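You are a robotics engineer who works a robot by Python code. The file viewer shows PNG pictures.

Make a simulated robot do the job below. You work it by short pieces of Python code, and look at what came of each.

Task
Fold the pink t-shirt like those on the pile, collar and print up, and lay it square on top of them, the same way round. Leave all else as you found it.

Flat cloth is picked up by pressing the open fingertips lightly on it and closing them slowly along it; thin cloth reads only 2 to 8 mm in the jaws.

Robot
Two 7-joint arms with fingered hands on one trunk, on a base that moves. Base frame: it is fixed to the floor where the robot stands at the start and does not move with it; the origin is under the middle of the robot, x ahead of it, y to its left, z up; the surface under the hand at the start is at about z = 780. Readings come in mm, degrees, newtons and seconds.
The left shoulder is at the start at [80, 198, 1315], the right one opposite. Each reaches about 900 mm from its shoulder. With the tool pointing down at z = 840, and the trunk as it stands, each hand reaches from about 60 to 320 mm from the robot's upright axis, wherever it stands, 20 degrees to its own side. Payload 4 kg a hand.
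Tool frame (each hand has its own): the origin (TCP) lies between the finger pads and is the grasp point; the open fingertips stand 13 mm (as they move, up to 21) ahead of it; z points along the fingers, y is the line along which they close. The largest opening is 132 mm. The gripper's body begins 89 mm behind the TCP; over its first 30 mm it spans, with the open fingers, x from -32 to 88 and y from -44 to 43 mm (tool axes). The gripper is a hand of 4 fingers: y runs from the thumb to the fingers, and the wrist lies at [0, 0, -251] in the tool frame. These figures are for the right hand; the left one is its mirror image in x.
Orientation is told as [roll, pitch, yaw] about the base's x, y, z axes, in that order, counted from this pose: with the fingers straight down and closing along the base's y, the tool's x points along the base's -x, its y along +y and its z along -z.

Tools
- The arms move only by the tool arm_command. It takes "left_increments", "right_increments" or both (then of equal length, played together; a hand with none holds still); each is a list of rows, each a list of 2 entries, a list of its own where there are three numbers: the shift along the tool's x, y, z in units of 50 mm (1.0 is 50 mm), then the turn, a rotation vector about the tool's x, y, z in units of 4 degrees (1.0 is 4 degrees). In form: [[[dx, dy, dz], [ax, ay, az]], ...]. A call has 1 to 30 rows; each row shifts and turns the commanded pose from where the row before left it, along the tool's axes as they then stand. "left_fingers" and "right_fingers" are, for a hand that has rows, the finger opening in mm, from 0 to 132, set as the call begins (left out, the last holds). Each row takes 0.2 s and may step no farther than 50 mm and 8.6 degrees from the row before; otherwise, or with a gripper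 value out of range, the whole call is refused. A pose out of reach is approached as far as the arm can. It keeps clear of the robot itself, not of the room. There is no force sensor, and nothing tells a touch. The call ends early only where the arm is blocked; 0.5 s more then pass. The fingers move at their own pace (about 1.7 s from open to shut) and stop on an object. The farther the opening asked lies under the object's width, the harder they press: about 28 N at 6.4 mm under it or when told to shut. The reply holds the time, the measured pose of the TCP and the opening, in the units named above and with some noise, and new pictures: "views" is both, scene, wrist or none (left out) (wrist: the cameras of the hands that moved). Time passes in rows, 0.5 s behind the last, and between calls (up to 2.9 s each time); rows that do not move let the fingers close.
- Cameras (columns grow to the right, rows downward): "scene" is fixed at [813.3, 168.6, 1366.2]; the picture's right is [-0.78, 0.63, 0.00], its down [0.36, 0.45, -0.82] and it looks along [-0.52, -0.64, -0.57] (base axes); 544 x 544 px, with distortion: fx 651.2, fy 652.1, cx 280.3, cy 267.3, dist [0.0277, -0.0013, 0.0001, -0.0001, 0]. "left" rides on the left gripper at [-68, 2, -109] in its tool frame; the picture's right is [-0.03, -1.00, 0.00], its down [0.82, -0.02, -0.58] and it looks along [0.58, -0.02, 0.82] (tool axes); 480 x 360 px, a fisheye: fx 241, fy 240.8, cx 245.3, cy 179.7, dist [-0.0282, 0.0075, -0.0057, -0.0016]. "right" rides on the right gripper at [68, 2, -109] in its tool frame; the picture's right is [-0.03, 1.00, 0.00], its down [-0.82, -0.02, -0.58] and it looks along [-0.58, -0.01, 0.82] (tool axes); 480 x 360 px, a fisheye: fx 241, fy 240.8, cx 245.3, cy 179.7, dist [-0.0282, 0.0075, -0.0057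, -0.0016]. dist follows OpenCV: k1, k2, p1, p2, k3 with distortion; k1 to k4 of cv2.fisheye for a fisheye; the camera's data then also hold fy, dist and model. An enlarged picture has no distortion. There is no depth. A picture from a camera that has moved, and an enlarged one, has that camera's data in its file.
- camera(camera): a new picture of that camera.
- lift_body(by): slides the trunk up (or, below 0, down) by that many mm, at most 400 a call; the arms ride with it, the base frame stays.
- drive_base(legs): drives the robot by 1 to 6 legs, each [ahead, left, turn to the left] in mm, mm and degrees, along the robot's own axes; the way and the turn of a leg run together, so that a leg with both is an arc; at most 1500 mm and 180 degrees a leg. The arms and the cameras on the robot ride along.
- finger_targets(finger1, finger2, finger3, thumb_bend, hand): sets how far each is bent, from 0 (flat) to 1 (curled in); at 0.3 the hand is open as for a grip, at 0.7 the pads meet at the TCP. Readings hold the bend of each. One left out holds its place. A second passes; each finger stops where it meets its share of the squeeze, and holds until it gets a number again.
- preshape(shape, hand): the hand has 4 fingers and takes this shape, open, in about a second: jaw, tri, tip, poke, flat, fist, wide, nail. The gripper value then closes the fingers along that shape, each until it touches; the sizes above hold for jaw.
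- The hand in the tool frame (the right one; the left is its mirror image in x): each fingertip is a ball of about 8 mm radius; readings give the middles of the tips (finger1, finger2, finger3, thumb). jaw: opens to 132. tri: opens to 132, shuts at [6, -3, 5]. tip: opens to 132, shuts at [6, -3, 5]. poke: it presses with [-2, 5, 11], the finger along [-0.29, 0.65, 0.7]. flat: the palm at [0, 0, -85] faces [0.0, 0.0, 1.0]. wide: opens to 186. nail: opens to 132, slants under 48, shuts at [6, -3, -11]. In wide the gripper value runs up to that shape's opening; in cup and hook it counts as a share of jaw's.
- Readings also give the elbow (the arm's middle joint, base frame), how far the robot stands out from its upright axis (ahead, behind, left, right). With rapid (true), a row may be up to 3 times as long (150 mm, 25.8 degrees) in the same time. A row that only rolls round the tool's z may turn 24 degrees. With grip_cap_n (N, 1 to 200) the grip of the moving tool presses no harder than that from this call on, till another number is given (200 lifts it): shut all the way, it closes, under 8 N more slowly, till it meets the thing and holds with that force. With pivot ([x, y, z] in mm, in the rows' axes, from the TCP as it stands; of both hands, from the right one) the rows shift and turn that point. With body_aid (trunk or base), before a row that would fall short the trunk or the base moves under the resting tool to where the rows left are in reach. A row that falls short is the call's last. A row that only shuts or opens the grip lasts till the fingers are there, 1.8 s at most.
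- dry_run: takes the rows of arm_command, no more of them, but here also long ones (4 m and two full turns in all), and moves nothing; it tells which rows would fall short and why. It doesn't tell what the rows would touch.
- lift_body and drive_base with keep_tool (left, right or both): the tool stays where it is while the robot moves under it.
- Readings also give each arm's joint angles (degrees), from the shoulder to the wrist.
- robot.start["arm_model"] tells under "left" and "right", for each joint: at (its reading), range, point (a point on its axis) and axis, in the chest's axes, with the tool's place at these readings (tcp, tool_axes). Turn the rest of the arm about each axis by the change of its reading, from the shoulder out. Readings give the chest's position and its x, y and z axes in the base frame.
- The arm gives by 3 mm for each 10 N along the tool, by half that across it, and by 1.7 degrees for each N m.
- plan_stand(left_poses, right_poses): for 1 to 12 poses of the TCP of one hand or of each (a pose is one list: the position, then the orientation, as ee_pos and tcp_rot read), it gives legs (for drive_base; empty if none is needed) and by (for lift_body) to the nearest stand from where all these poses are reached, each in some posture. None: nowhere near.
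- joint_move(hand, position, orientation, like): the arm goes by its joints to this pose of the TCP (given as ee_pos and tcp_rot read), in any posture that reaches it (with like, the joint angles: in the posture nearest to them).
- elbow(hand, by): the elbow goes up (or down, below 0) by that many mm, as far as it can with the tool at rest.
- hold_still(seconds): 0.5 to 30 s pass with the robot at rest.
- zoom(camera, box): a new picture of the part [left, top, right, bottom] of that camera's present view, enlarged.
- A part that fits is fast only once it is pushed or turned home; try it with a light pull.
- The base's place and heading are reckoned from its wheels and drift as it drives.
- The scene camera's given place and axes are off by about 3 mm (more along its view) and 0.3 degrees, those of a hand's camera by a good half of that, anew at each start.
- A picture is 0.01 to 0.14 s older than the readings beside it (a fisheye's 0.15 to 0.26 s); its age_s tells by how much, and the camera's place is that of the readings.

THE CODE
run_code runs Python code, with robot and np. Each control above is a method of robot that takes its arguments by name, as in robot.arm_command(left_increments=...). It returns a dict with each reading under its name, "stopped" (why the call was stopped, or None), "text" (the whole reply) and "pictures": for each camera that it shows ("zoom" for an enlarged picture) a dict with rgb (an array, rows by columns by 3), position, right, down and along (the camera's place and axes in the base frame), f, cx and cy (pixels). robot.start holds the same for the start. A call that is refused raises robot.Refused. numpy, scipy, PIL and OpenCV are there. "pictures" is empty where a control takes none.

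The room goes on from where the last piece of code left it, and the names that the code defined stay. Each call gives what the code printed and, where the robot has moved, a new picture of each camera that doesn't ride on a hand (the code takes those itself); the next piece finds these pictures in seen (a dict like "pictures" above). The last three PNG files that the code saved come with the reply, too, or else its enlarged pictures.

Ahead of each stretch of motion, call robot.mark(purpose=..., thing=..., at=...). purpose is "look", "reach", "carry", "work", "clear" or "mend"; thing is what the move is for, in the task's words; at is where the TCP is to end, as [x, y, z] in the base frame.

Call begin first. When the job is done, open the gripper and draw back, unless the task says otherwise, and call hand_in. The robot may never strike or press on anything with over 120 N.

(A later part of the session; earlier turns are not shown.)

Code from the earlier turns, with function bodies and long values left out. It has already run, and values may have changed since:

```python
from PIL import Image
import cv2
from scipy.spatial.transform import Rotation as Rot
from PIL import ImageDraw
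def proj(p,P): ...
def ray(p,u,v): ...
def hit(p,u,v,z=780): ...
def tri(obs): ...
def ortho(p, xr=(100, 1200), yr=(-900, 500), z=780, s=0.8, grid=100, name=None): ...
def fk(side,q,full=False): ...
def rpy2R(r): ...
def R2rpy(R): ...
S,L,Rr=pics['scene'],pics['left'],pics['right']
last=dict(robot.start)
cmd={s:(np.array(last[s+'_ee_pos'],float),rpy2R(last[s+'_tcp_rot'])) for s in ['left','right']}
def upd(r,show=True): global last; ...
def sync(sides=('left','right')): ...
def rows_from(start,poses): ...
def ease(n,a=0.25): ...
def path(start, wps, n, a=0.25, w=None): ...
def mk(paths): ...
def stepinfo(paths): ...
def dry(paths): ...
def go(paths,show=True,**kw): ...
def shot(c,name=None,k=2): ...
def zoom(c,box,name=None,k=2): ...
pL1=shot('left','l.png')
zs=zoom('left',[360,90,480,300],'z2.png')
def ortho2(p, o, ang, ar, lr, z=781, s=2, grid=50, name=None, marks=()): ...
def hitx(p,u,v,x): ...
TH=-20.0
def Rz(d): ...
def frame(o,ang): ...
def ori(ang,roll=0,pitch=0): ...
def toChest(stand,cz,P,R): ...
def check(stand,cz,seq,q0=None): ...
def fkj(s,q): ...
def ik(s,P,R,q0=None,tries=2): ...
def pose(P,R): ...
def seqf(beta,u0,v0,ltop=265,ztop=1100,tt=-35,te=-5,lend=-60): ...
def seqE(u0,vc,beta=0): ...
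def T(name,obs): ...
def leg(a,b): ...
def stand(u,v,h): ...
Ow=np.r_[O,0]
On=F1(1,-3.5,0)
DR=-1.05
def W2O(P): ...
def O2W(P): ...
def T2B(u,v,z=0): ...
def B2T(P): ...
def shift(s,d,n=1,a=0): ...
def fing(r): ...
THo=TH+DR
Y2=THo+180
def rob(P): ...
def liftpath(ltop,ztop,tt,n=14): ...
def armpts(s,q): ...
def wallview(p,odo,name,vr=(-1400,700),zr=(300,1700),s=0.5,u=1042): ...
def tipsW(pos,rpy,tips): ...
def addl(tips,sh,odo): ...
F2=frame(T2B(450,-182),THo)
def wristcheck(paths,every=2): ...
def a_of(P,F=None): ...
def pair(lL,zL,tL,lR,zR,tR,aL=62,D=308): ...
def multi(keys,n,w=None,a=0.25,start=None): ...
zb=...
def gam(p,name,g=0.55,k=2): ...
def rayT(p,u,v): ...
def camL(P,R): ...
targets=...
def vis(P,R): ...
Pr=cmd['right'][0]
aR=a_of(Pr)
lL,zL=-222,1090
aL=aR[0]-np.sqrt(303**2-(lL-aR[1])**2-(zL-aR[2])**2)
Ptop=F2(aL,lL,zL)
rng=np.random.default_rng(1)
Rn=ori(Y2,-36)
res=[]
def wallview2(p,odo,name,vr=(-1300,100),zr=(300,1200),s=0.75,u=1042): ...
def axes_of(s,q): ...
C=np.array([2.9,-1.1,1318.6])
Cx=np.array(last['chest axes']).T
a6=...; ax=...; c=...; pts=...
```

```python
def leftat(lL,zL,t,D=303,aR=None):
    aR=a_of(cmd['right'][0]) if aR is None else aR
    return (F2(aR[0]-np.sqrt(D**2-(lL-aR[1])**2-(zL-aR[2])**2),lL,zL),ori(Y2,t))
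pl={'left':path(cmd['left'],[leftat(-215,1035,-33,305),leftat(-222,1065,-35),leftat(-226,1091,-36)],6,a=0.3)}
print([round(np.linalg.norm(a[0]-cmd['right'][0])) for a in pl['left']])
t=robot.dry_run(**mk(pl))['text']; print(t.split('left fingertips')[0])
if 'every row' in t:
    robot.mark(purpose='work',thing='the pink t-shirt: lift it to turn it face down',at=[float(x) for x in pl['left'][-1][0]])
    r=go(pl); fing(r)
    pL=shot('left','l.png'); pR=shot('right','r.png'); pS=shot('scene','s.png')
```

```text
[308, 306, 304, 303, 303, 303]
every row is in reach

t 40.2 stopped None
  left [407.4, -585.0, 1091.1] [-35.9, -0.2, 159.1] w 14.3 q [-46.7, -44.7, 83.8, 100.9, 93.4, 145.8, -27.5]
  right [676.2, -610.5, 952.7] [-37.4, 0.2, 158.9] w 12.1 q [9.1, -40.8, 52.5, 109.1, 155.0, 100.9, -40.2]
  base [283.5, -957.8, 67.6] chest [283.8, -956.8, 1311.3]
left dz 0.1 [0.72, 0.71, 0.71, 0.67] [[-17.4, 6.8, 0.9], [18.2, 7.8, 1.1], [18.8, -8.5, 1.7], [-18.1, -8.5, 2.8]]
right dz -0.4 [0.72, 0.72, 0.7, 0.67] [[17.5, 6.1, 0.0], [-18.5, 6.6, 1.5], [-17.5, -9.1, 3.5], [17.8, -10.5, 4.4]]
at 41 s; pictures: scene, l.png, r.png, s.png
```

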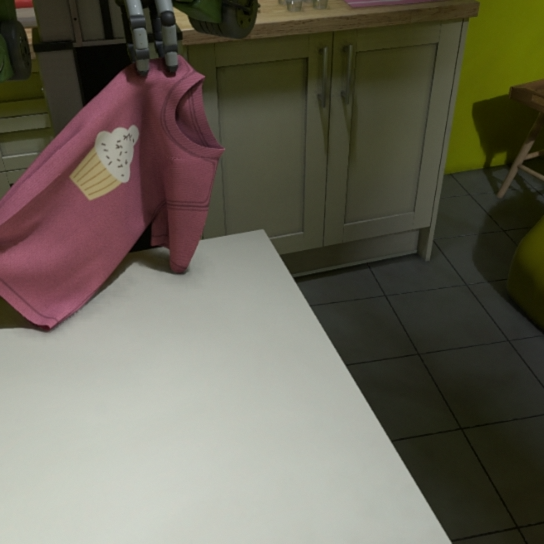

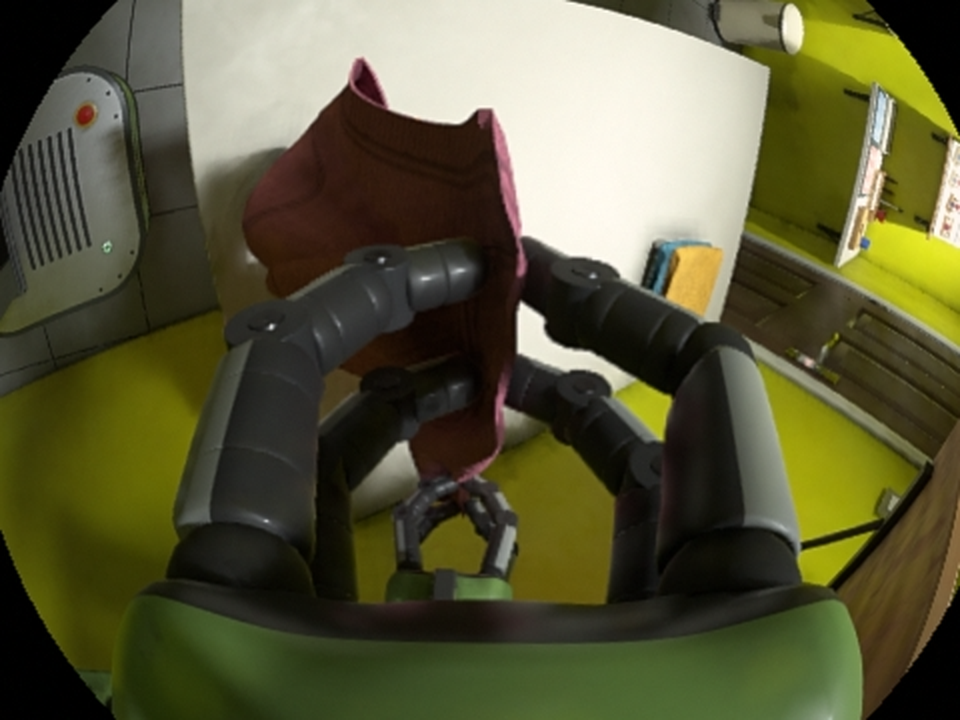

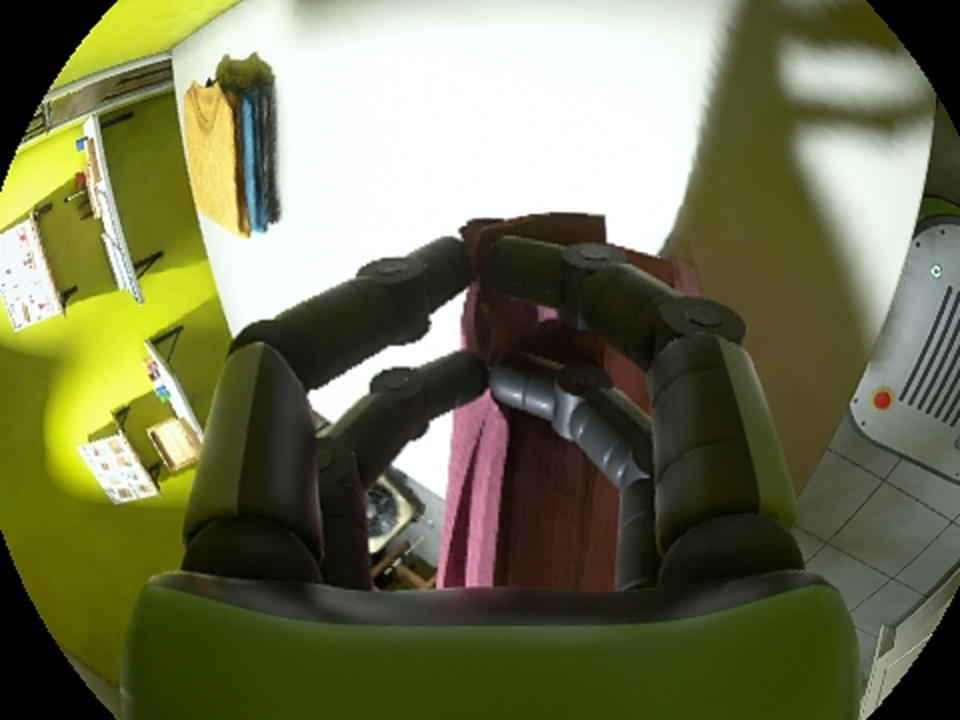

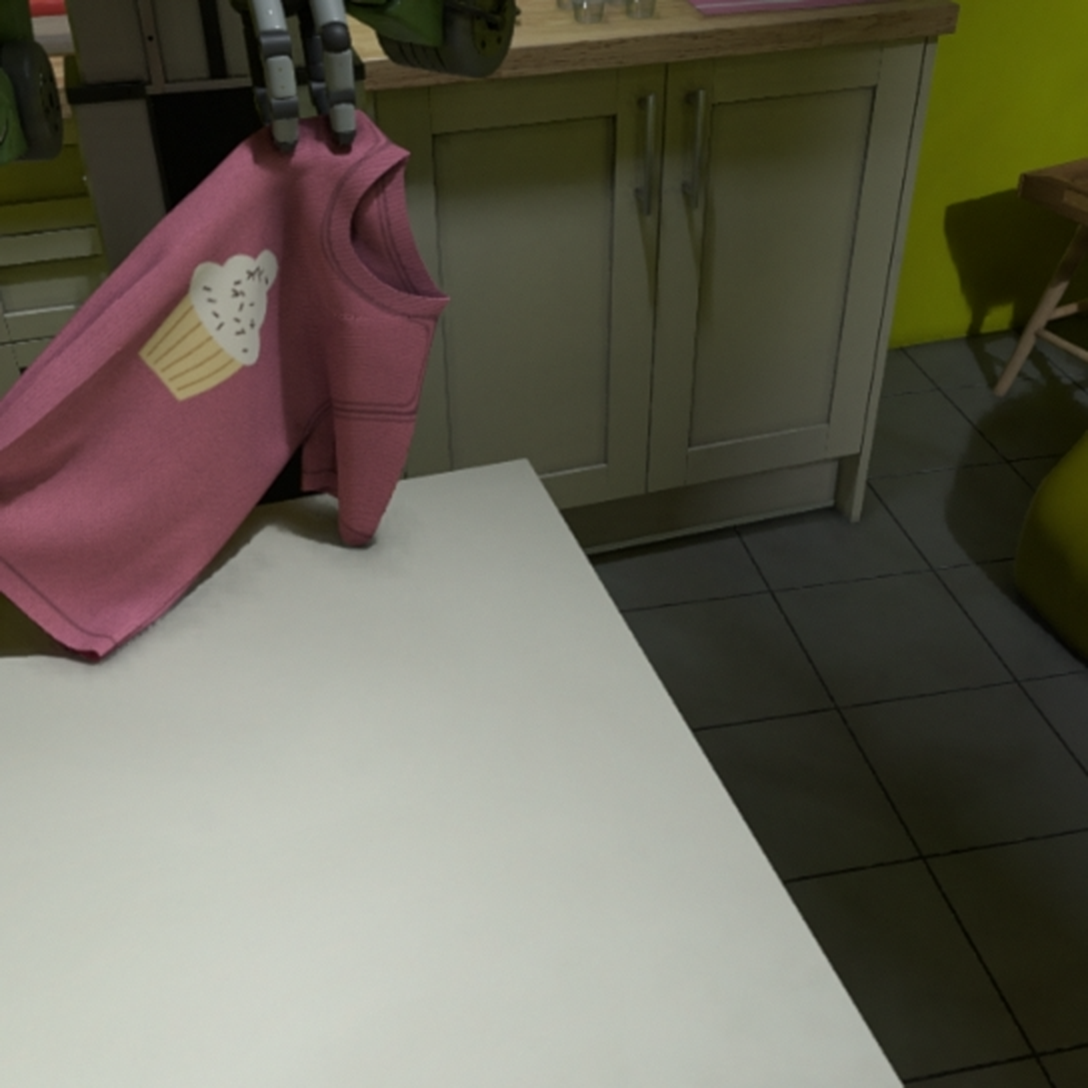

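```python
za2=zoom('left',[400,230,480,360]); gam(za2,'a.png')
zb2=zoom('left',[0,240,100,360]); gam(zb2,'b.png')
zs2=zoom('scene',[20,170,230,350],'c.png')
print(B2T(za2['position']))
```

```text
[ 514.36057794 -470.76416896 1178.9       ]
at 42 s; pictures: a.png, b.png, c.png
```

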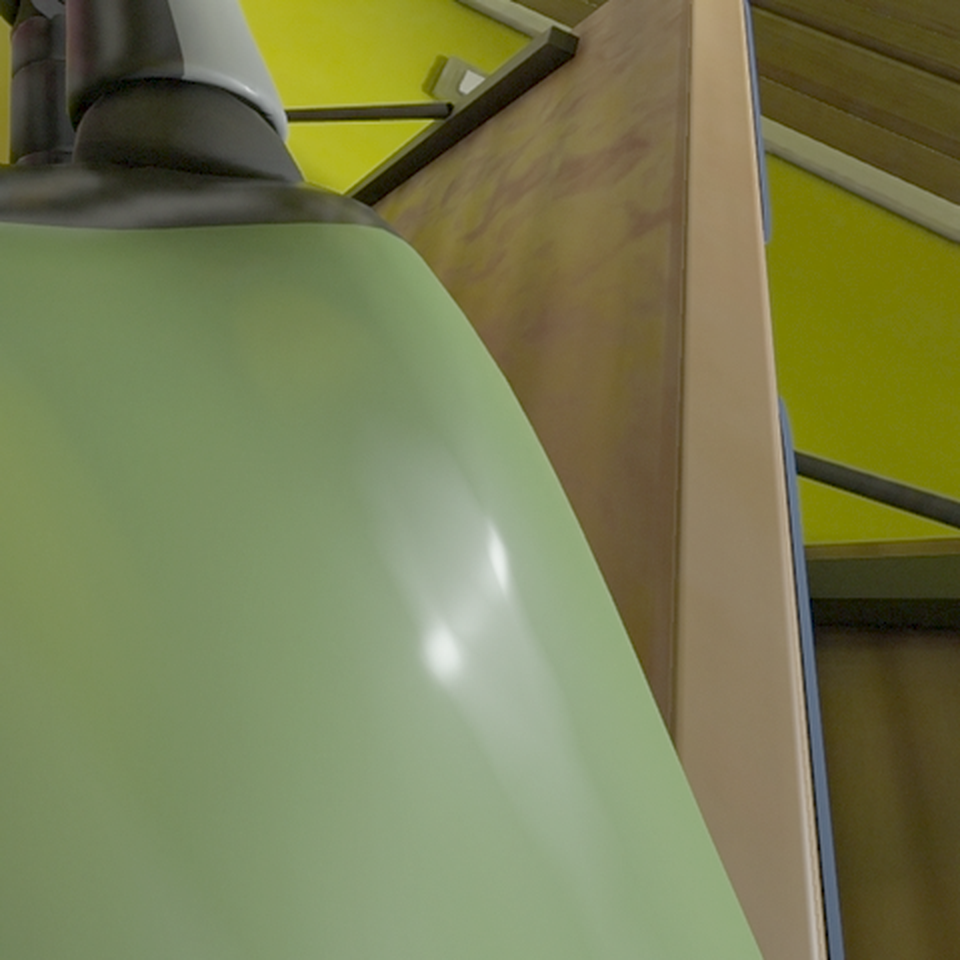

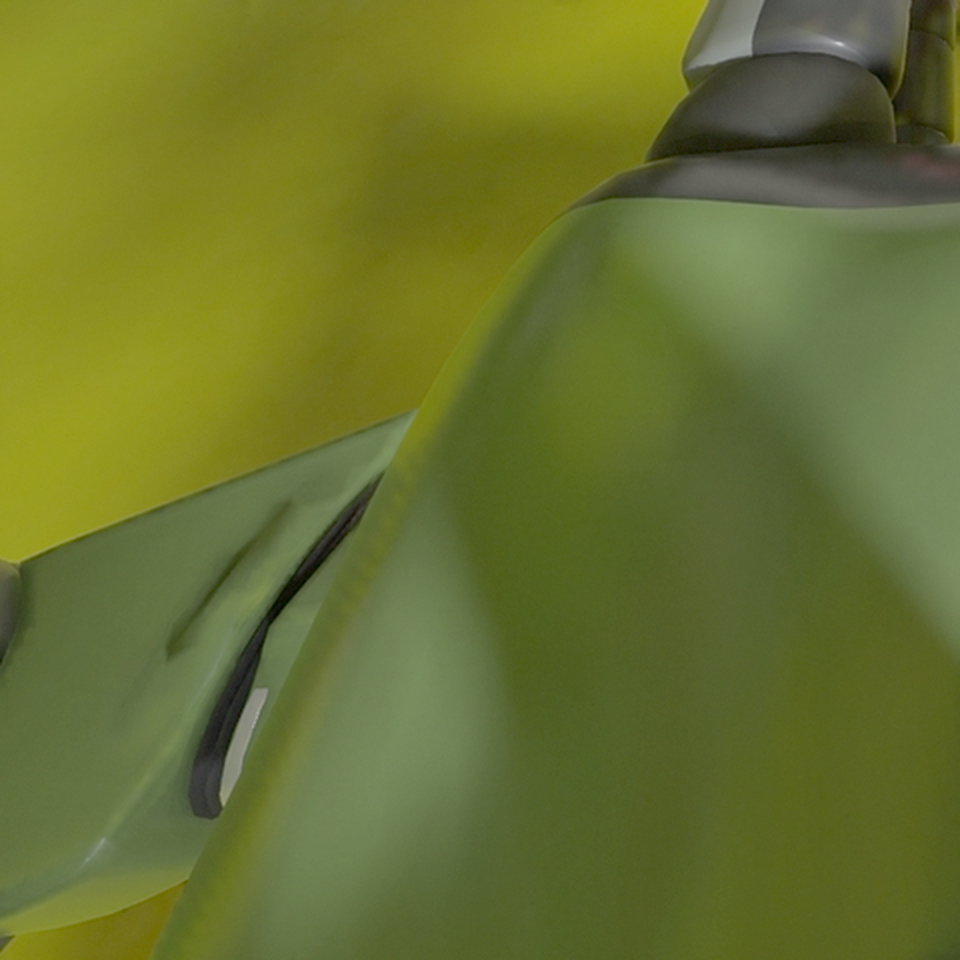

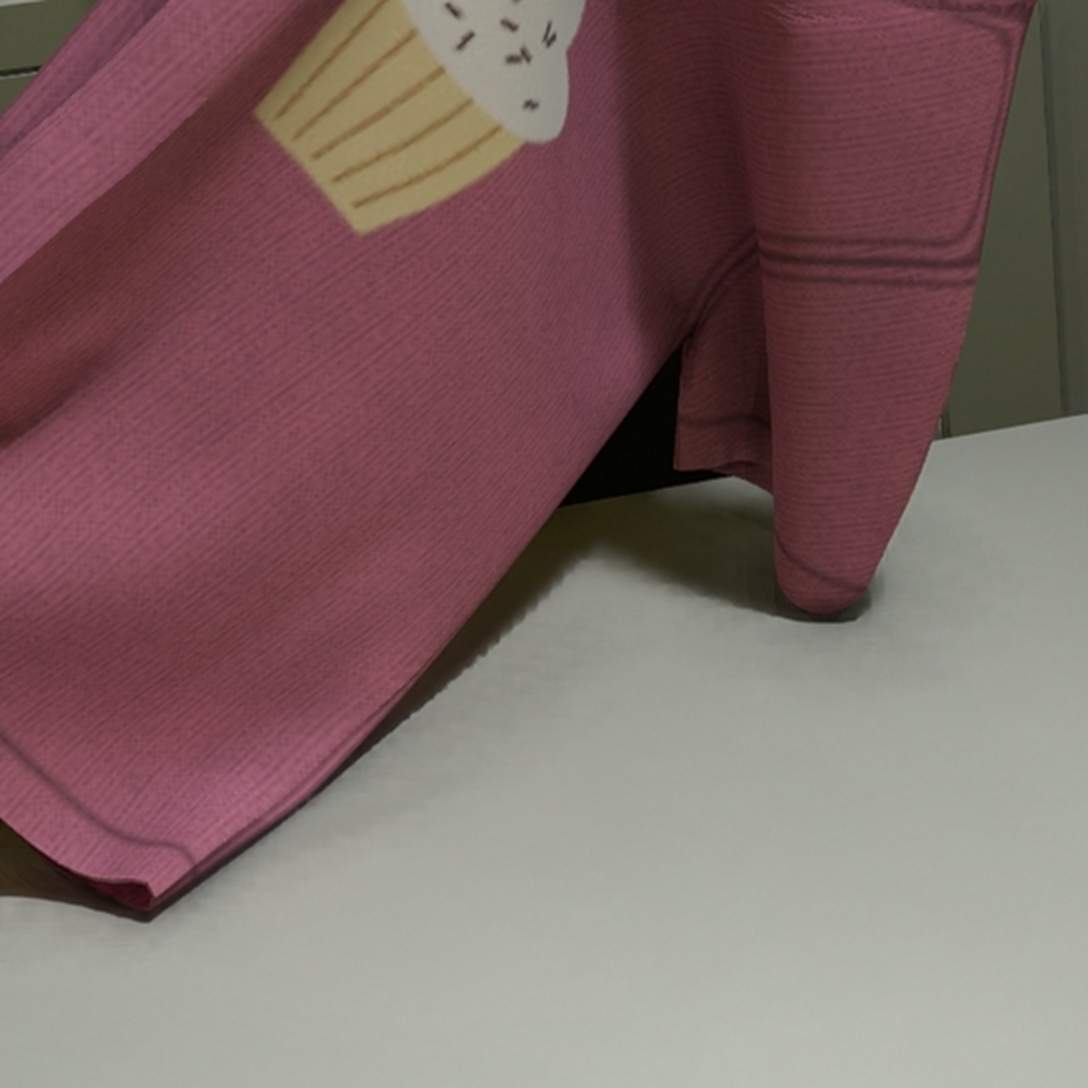

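```python
a=T('strut top',[(zb,672,235),(za2,447,110)]); b=T('bar front',[(zb,948,167),(za2,552,27)])
for zsh in [b[2]+20]:
    print([np.round((lambda o,d:o+d*(zsh-o[2])/d[2])(*rayT(za2,u/2,v/2))).astype(int) for u,v in [(577,50),(691,5),(684,400),(678,745)]])
vb=B2T(a)[1]
print('strut',[np.round((lambda o,d:o+d*(vb-o[1])/d[1])(*rayT(za2,u/2,v/2))).astype(int) for u,v in [(447,110),(290,114)]])
print('hem corner',B2T(W2O(hit(zs2,75,455,781))),'sleeve tip shadow',B2T(W2O(hit(zs2,415,308,781))))
```

```text
strut top [ 797. -315. 1265.] table [ 851.  -14. 1265.] [array([-2. ,  0.1]), array([ 0.8, -0.3])]
bar front [ 721. -273. 1267.] table [ 765.   -2. 1267.] [array([-0.6,  0.1]), array([ 0.2, -0.1])]
[array([ 786,   24, 1287]), array([ 708,  -26, 1287]), array([ 706, -270, 1287]), array([ 705, -350, 1287])]
strut [array([ 852,  -14, 1265]), array([ 944,  -14, 1206])]
hem corner [ 783.37390929 -311.8218782   781.        ] sleeve tip shadow [ 586.21691475 -384.54620735  781.        ]
at 42 s; pictures: none, as the robot has not moved
```

```python
for zsh in [1500,1550,1600,1650,1700]:
    print(zsh,[np.round((lambda o,d:o+d*(zsh-o[2])/d[2])(*rayT(za2,u/2,v/2))).astype(int) for u,v in [(808,558),(955,556),(955,598)]])
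# strut of the upper bracket, for the v that each height implies
for zsh in [1500,1550,1600,1650,1700]:
    o,d=rayT(za2,880/2,578/2); vb=(o+d*(zsh-o[2])/d[2])[1]
    print(zsh,round(vb),[np.round((lambda o,d:o+d*(vb-o[1])/d[1])(*rayT(za2,u/2,v/2))).astype(int) for u,v in [(800,463),(955,511),(1150,575)]])
z3=zoom('left',[440,315,480,360]); gam(z3,'a.png',0.45)
```

```text
1500 [array([1001,   -8, 1500]), array([ 932,   -9, 1500]), array([ 936,  -30, 1500])]
1550 [array([1077,   64, 1550]), array([ 998,   62, 1550]), array([1002,   38, 1550])]
1600 [array([1152,  136, 1600]), array([1063,  134, 1600]), array([1068,  107, 1600])]
1650 [array([1228,  208, 1650]), array([1128,  206, 1650]), array([1134,  175, 1650])]
1700 [array([1304,  280, 1700]), array([1193,  278, 1700]), array([1199,  244, 1700])]
1500 -20 [array([ 931,  -20, 1454]), array([ 898,  -20, 1477]), array([ 869,  -20, 1500])]
1550 50 [array([ 996,   50, 1497]), array([ 958,   50, 1524]), array([ 924,   50, 1550])]
1600 120 [array([1061,  120, 1540]), array([1018,  120, 1570]), array([ 979,  120, 1600])]
1650 190 [array([1126,  190, 1583]), array([1078,  190, 1616]), array([1034,  190, 1650])]
1700 261 [array([1191,  261, 1626]), array([1138,  261, 1663]), array([1089,  261, 1700])]
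at 42 s; pictures: a.png
```

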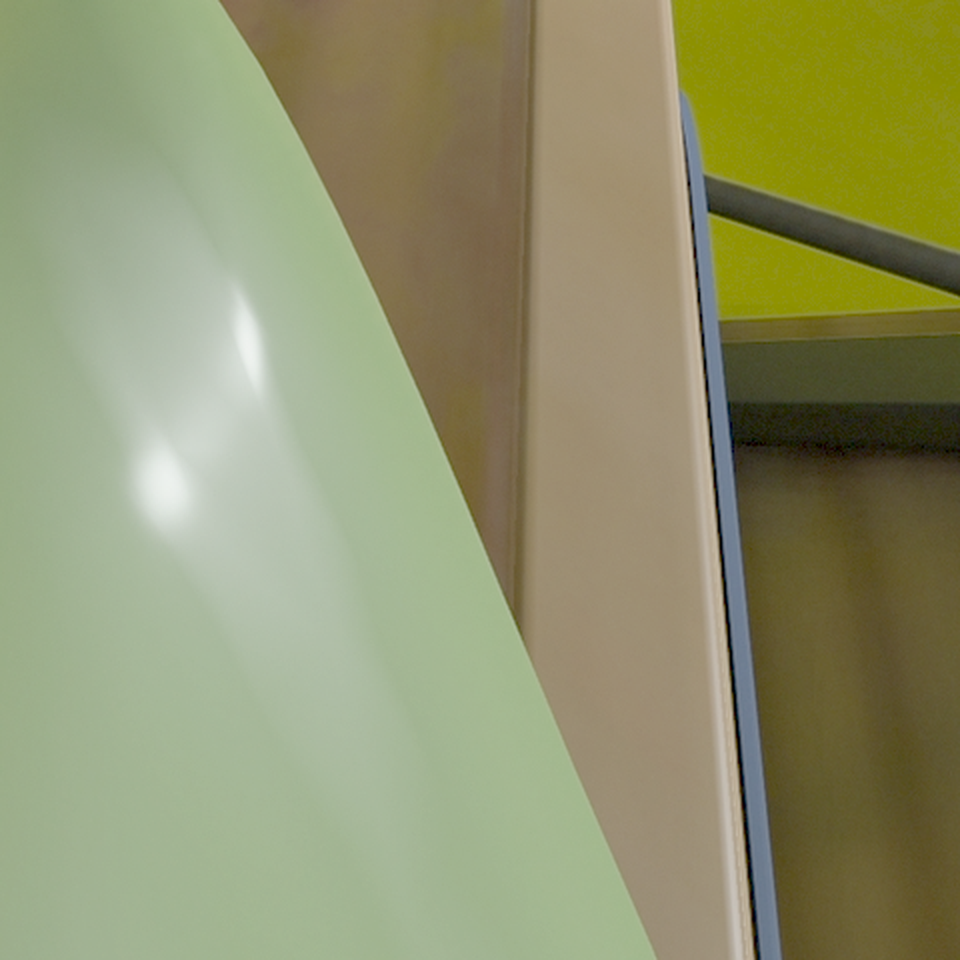

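```python
def kf(uR,vR,zR,tR,vL,zL,tL,D=305):
    uL=uR-np.sqrt(D**2-(vL-vR)**2-(zL-zR)**2)
    return {'left':(T2B(uL,vL,zL),ori(Y2,-tL)),'right':(T2B(uR,vR,zR),ori(Y2,-tR))}
keys=[kf(853,-329,932,33,-365,1072,35,303),kf(858,-280,925,29,-300,1015,31),kf(860,-205,925,22,-212,940,23,307)]
pl=multi(keys,11,a=0.25)
print([round(np.linalg.norm(a[0]-b[0])) for a,b in zip(pl['left'],pl['right'])]); stepinfo(pl)
wristcheck({'right':pl['right']},1)
t=robot.dry_run(**mk(pl))['text']; print(t.split('left fingertips')[0])
if 'every row' in t:
    robot.mark(purpose='work',thing='the pink t-shirt: lay it face down, one side folded in',at=[float(x) for x in pl['left'][-1][0]])
    r=go(pl); fing(r)
    pL=shot('left','l.png'); pR=shot('right','r.png'); pS=shot('scene','s.png')
```

```text
[303, 302, 304, 305, 305, 305, 306, 306, 306, 307, 307]
left_increments 11 max step 29.3 deg 2.0
right_increments 11 max step 19.3 deg 2.2
right
   1: j6[ 845 -483 1150] j5[ 813 -659 1045] e0
   2: j6[ 849 -475 1144] j5[ 815 -652 1043] e0
   3: j6[ 854 -463 1142] j5[ 818 -641 1042] e0
   4: j6[ 857 -446 1142] j5[ 821 -624 1042] e0
   5: j6[ 858 -422 1143] j5[ 824 -601 1044] e0
   6: j6[ 858 -398 1145] j5[ 827 -578 1047] e0
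   7: j6[ 859 -374 1149] j5[ 829 -554 1051] e0
   8: j6[ 860 -349 1152] j5[ 831 -531 1057] e0
   9: j6[ 860 -325 1155] j5[ 833 -508 1062] e0
   10: j6[ 860 -307 1157] j5[ 834 -492 1067] e0
   11: j6[ 860 -299 1158] j5[ 834 -485 1069] e0
every row is in reach

t 44.9 stopped None
  left [447.2, -392.0, 939.0] [-23.1, 0.0, 158.9] w 12.9 q [-18.7, -1.8, 49.2, 71.3, 131.7, 119.4, -23.0]
  right [737.8, -495.8, 922.6] [-22.0, 0.3, 158.8] w 11.8 q [6.6, -4.2, 51.9, 68.0, 144.6, 114.9, -45.3]
  base [283.5, -957.8, 67.6] chest [284.0, -954.5, 1311.7]
left dz -1.0 [0.71, 0.71, 0.71, 0.67] [[-18.3, 8.0, 1.5], [18.2, 7.8, 1.1], [18.3, -8.2, 2.4], [-18.1, -8.5, 2.8]]
right dz -2.4 [0.72, 0.71, 0.71, 0.67] [[17.5, 6.1, 0.0], [-18.5, 6.6, 1.5], [-17.9, -8.0, 2.6], [17.8, -10.5, 4.4]]
at 46 s; pictures: scene, l.png, r.png, s.png
```

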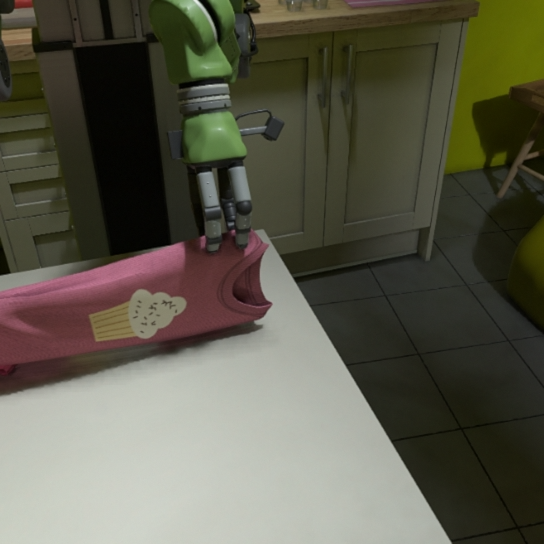

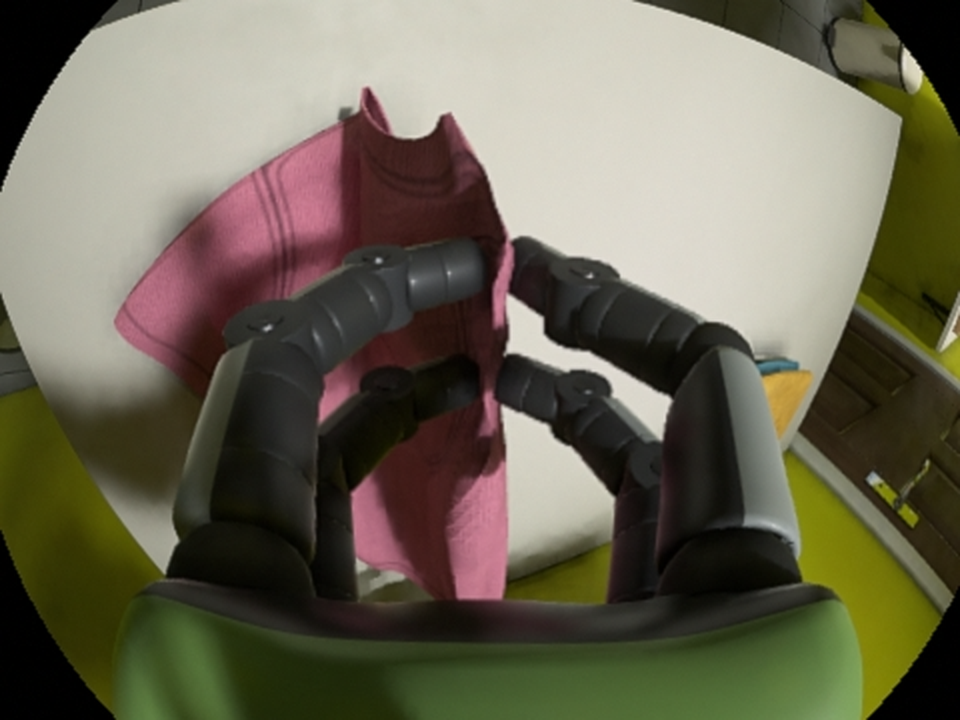

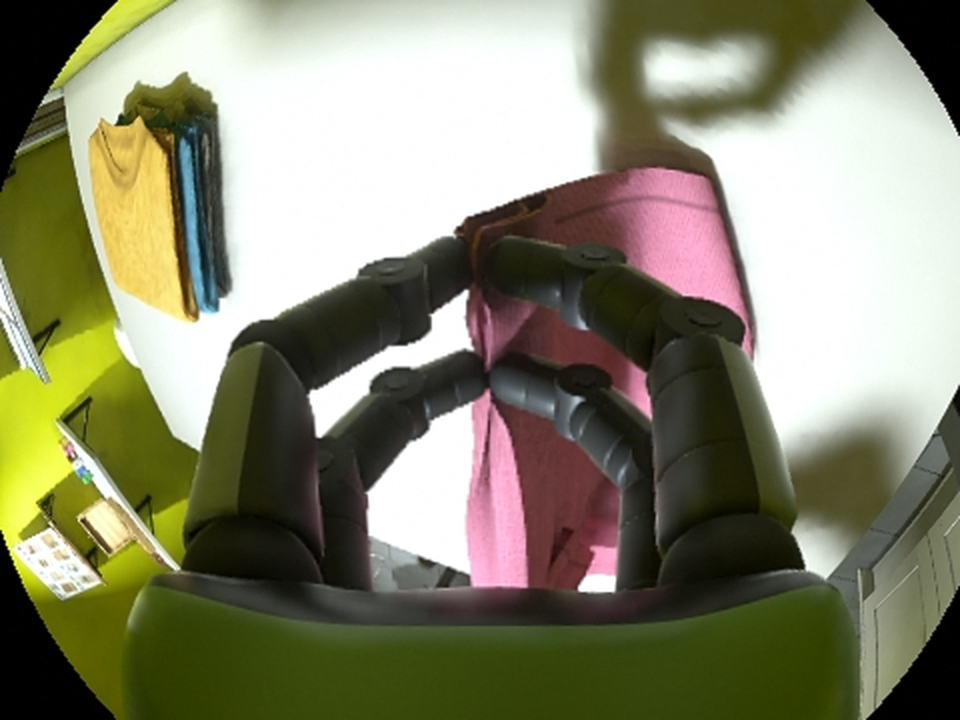

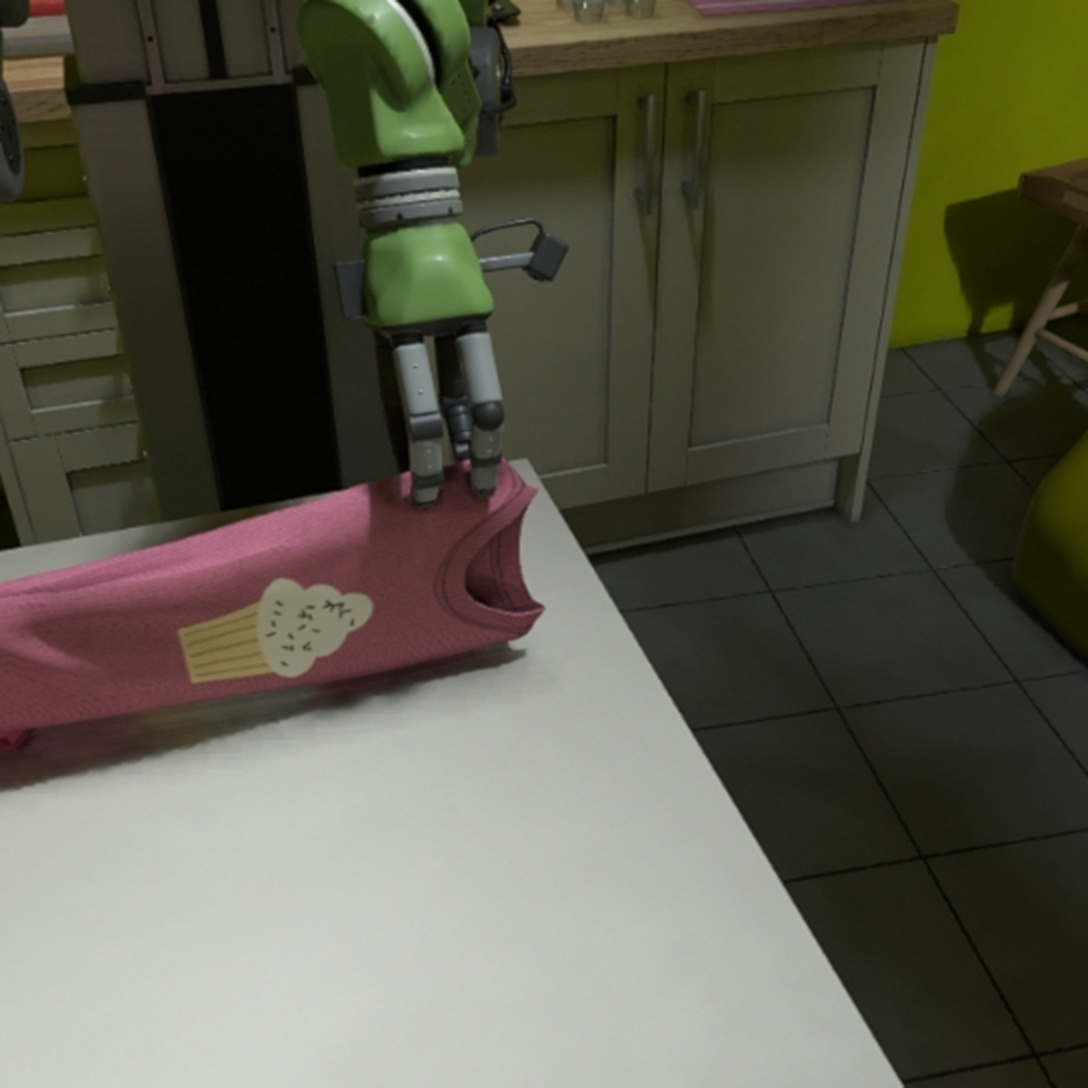

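```python
z1_=zoom('scene',[0,300,120,420]); gam(z1_,'a.png',0.7)
z2_=zoom('right',[250,50,400,200]); gam(z2_,'b.png',0.8)
ortho2(pR,T2B(0,0),THo,(450,1000),(-480,150),z=782,s=1.6,name='c.png')
```

```text
at 46 s; pictures: a.png, b.png, c.png
```

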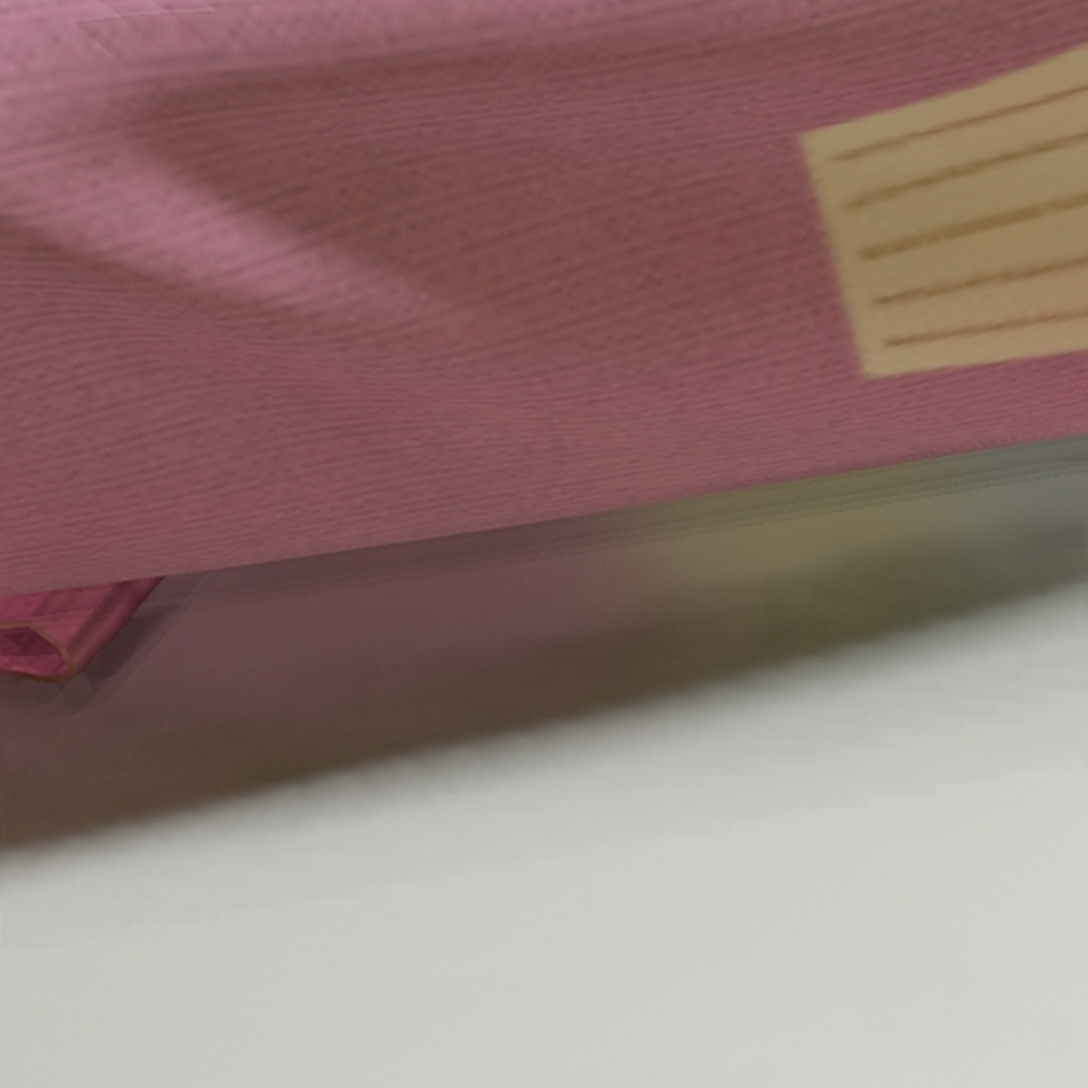

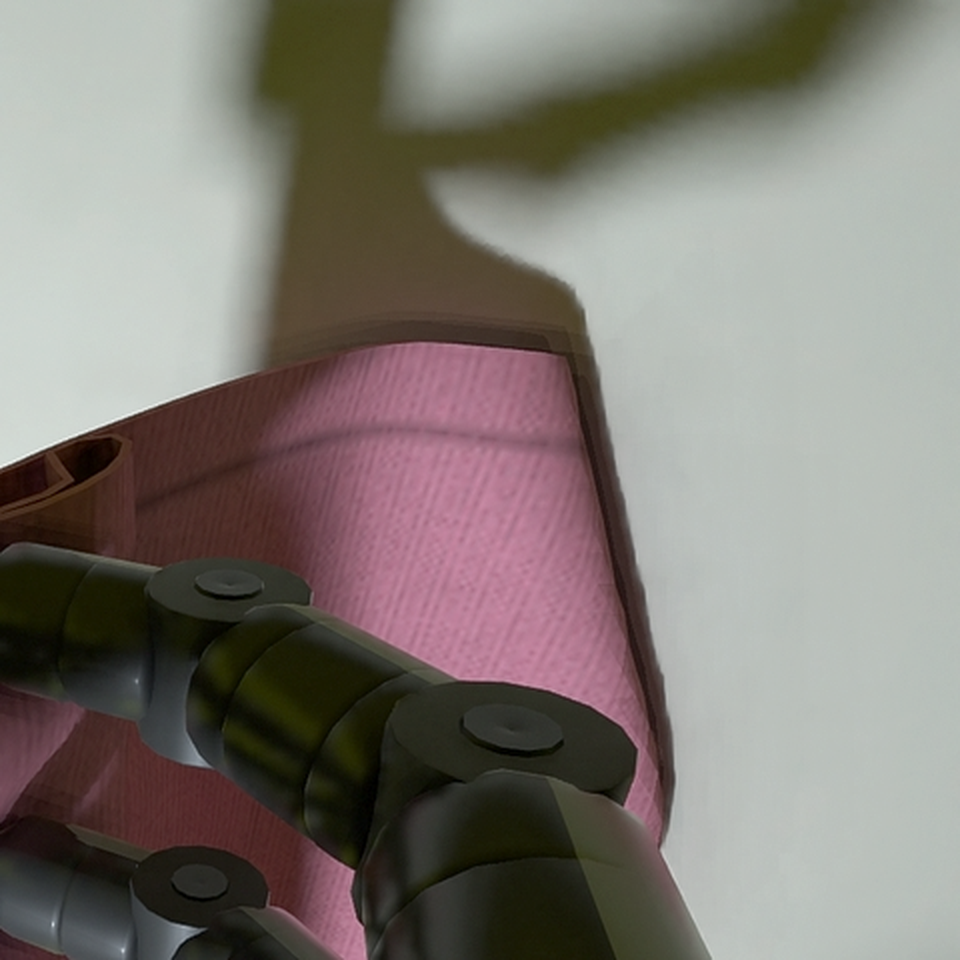

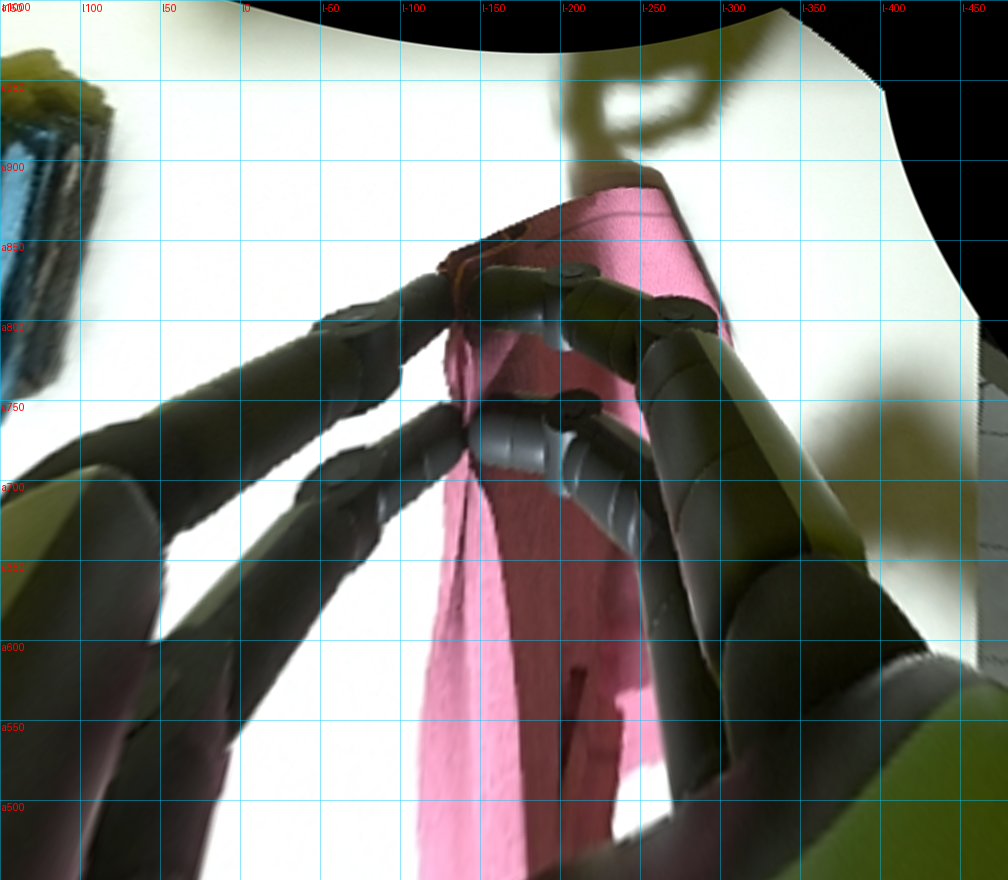

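```python
keys=[kf(845,-222,986,37,-214,950,25,306)]
pl=multi(keys,6,a=0.3)
print([round(np.linalg.norm(a[0]-b[0])) for a,b in zip(pl['left'],pl['right'])])
wristcheck({'right':pl['right']},2)
t=robot.dry_run(**mk(pl))['text']; print(t.split('left fingertips')[0])
if 'every row' in t:
    robot.mark(purpose='mend',thing="the pink t-shirt: free the hem's curled corner",at=[float(x) for x in pl['right'][-1][0]])
    r=go(pl); fing(r)
    pL=shot('left','l.png'); pR=shot('right','r.png'); pS=shot('scene','s.png')
```

```text
[307, 306, 305, 305, 306, 306]
right
   2: j6[ 856 -321 1168] j5[ 831 -501 1068] e0
   4: j6[ 849 -353 1180] j5[ 827 -526 1068] e0
   6: j6[ 845 -373 1187] j5[ 824 -542 1068] e0
every row is in reach

t 47.3 stopped None
  left [435.2, -389.3, 949.1] [-24.9, 0.1, 158.8] w 12.5 q [-17.5, -4.2, 50.6, 74.1, 131.8, 119.3, -24.3]
  right [716.4, -506.2, 985.1] [-36.8, 0.3, 158.8] w 11.2 q [5.7, -17.2, 54.8, 87.6, 149.8, 107.2, -39.9]
  base [283.5, -957.8, 67.6] chest [283.9, -956.0, 1312.6]
left dz -0.9 [0.71, 0.71, 0.71, 0.67] [[-18.3, 8.0, 1.5], [17.8, 7.5, 2.6], [18.4, -9.1, 1.7], [-18.1, -8.5, 2.8]]
right dz -0.9 [0.72, 0.72, 0.7, 0.67] [[17.5, 6.1, 0.0], [-18.5, 6.6, 1.5], [-17.1, -9.6, 3.3], [17.8, -10.5, 4.4]]
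at 48 s; pictures: scene, l.png, r.png, s.png
```

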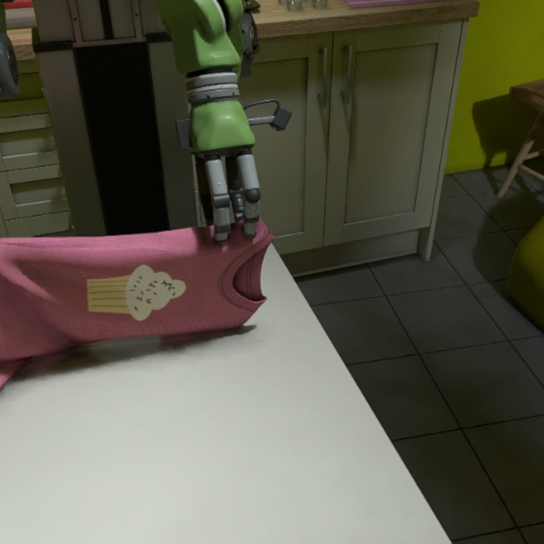

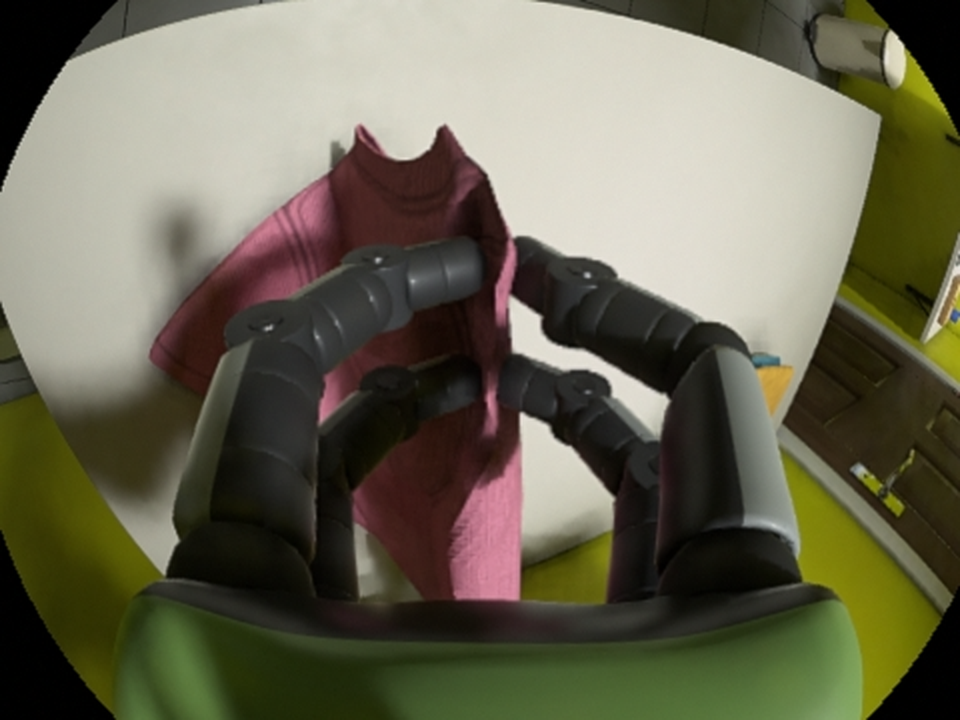

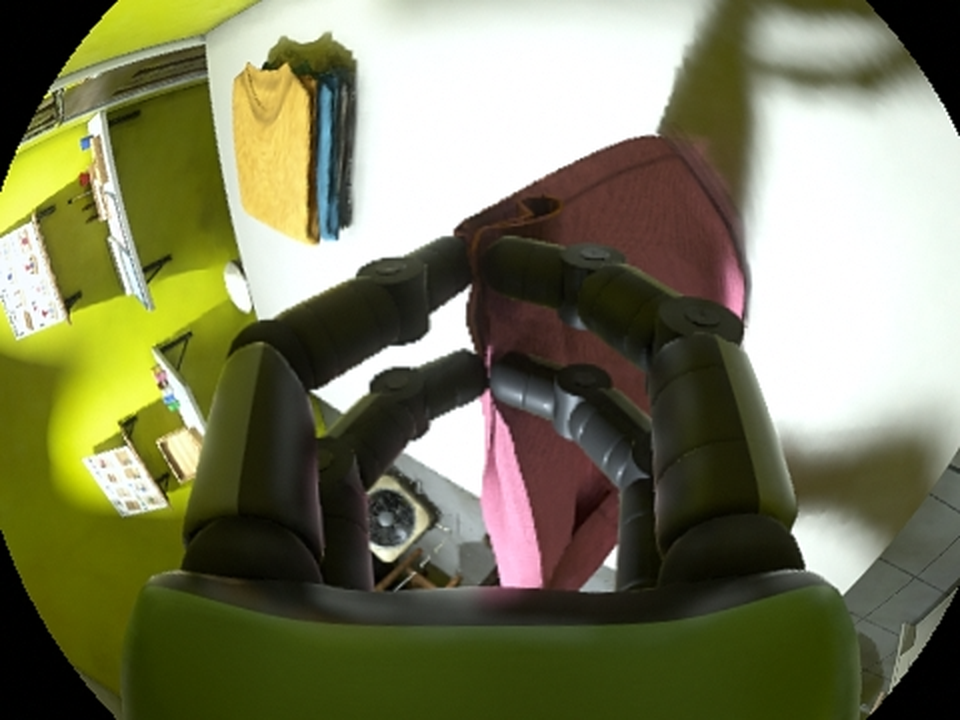

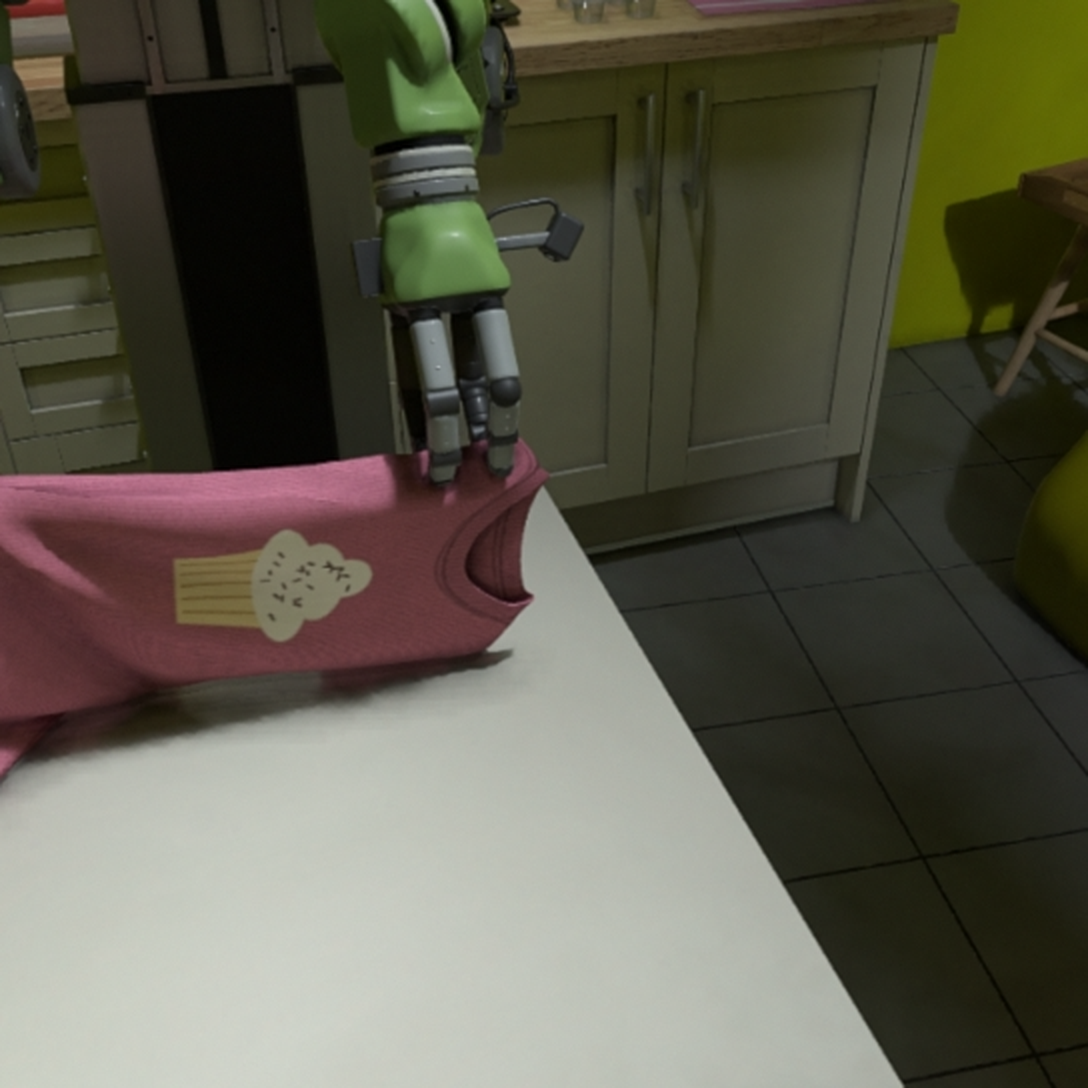

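```python
z1_=zoom('scene',[0,310,100,410]); gam(z1_,'a.png',0.7)
z2_=zoom('right',[220,40,400,200]); gam(z2_,'b.png',0.7)
ortho2(z2_,T2B(0,0),THo,(700,950),(-350,-100),z=784,s=3.6,grid=25,name='c.png')
```

```text
at 52 s; pictures: a.png, b.png, c.png
```

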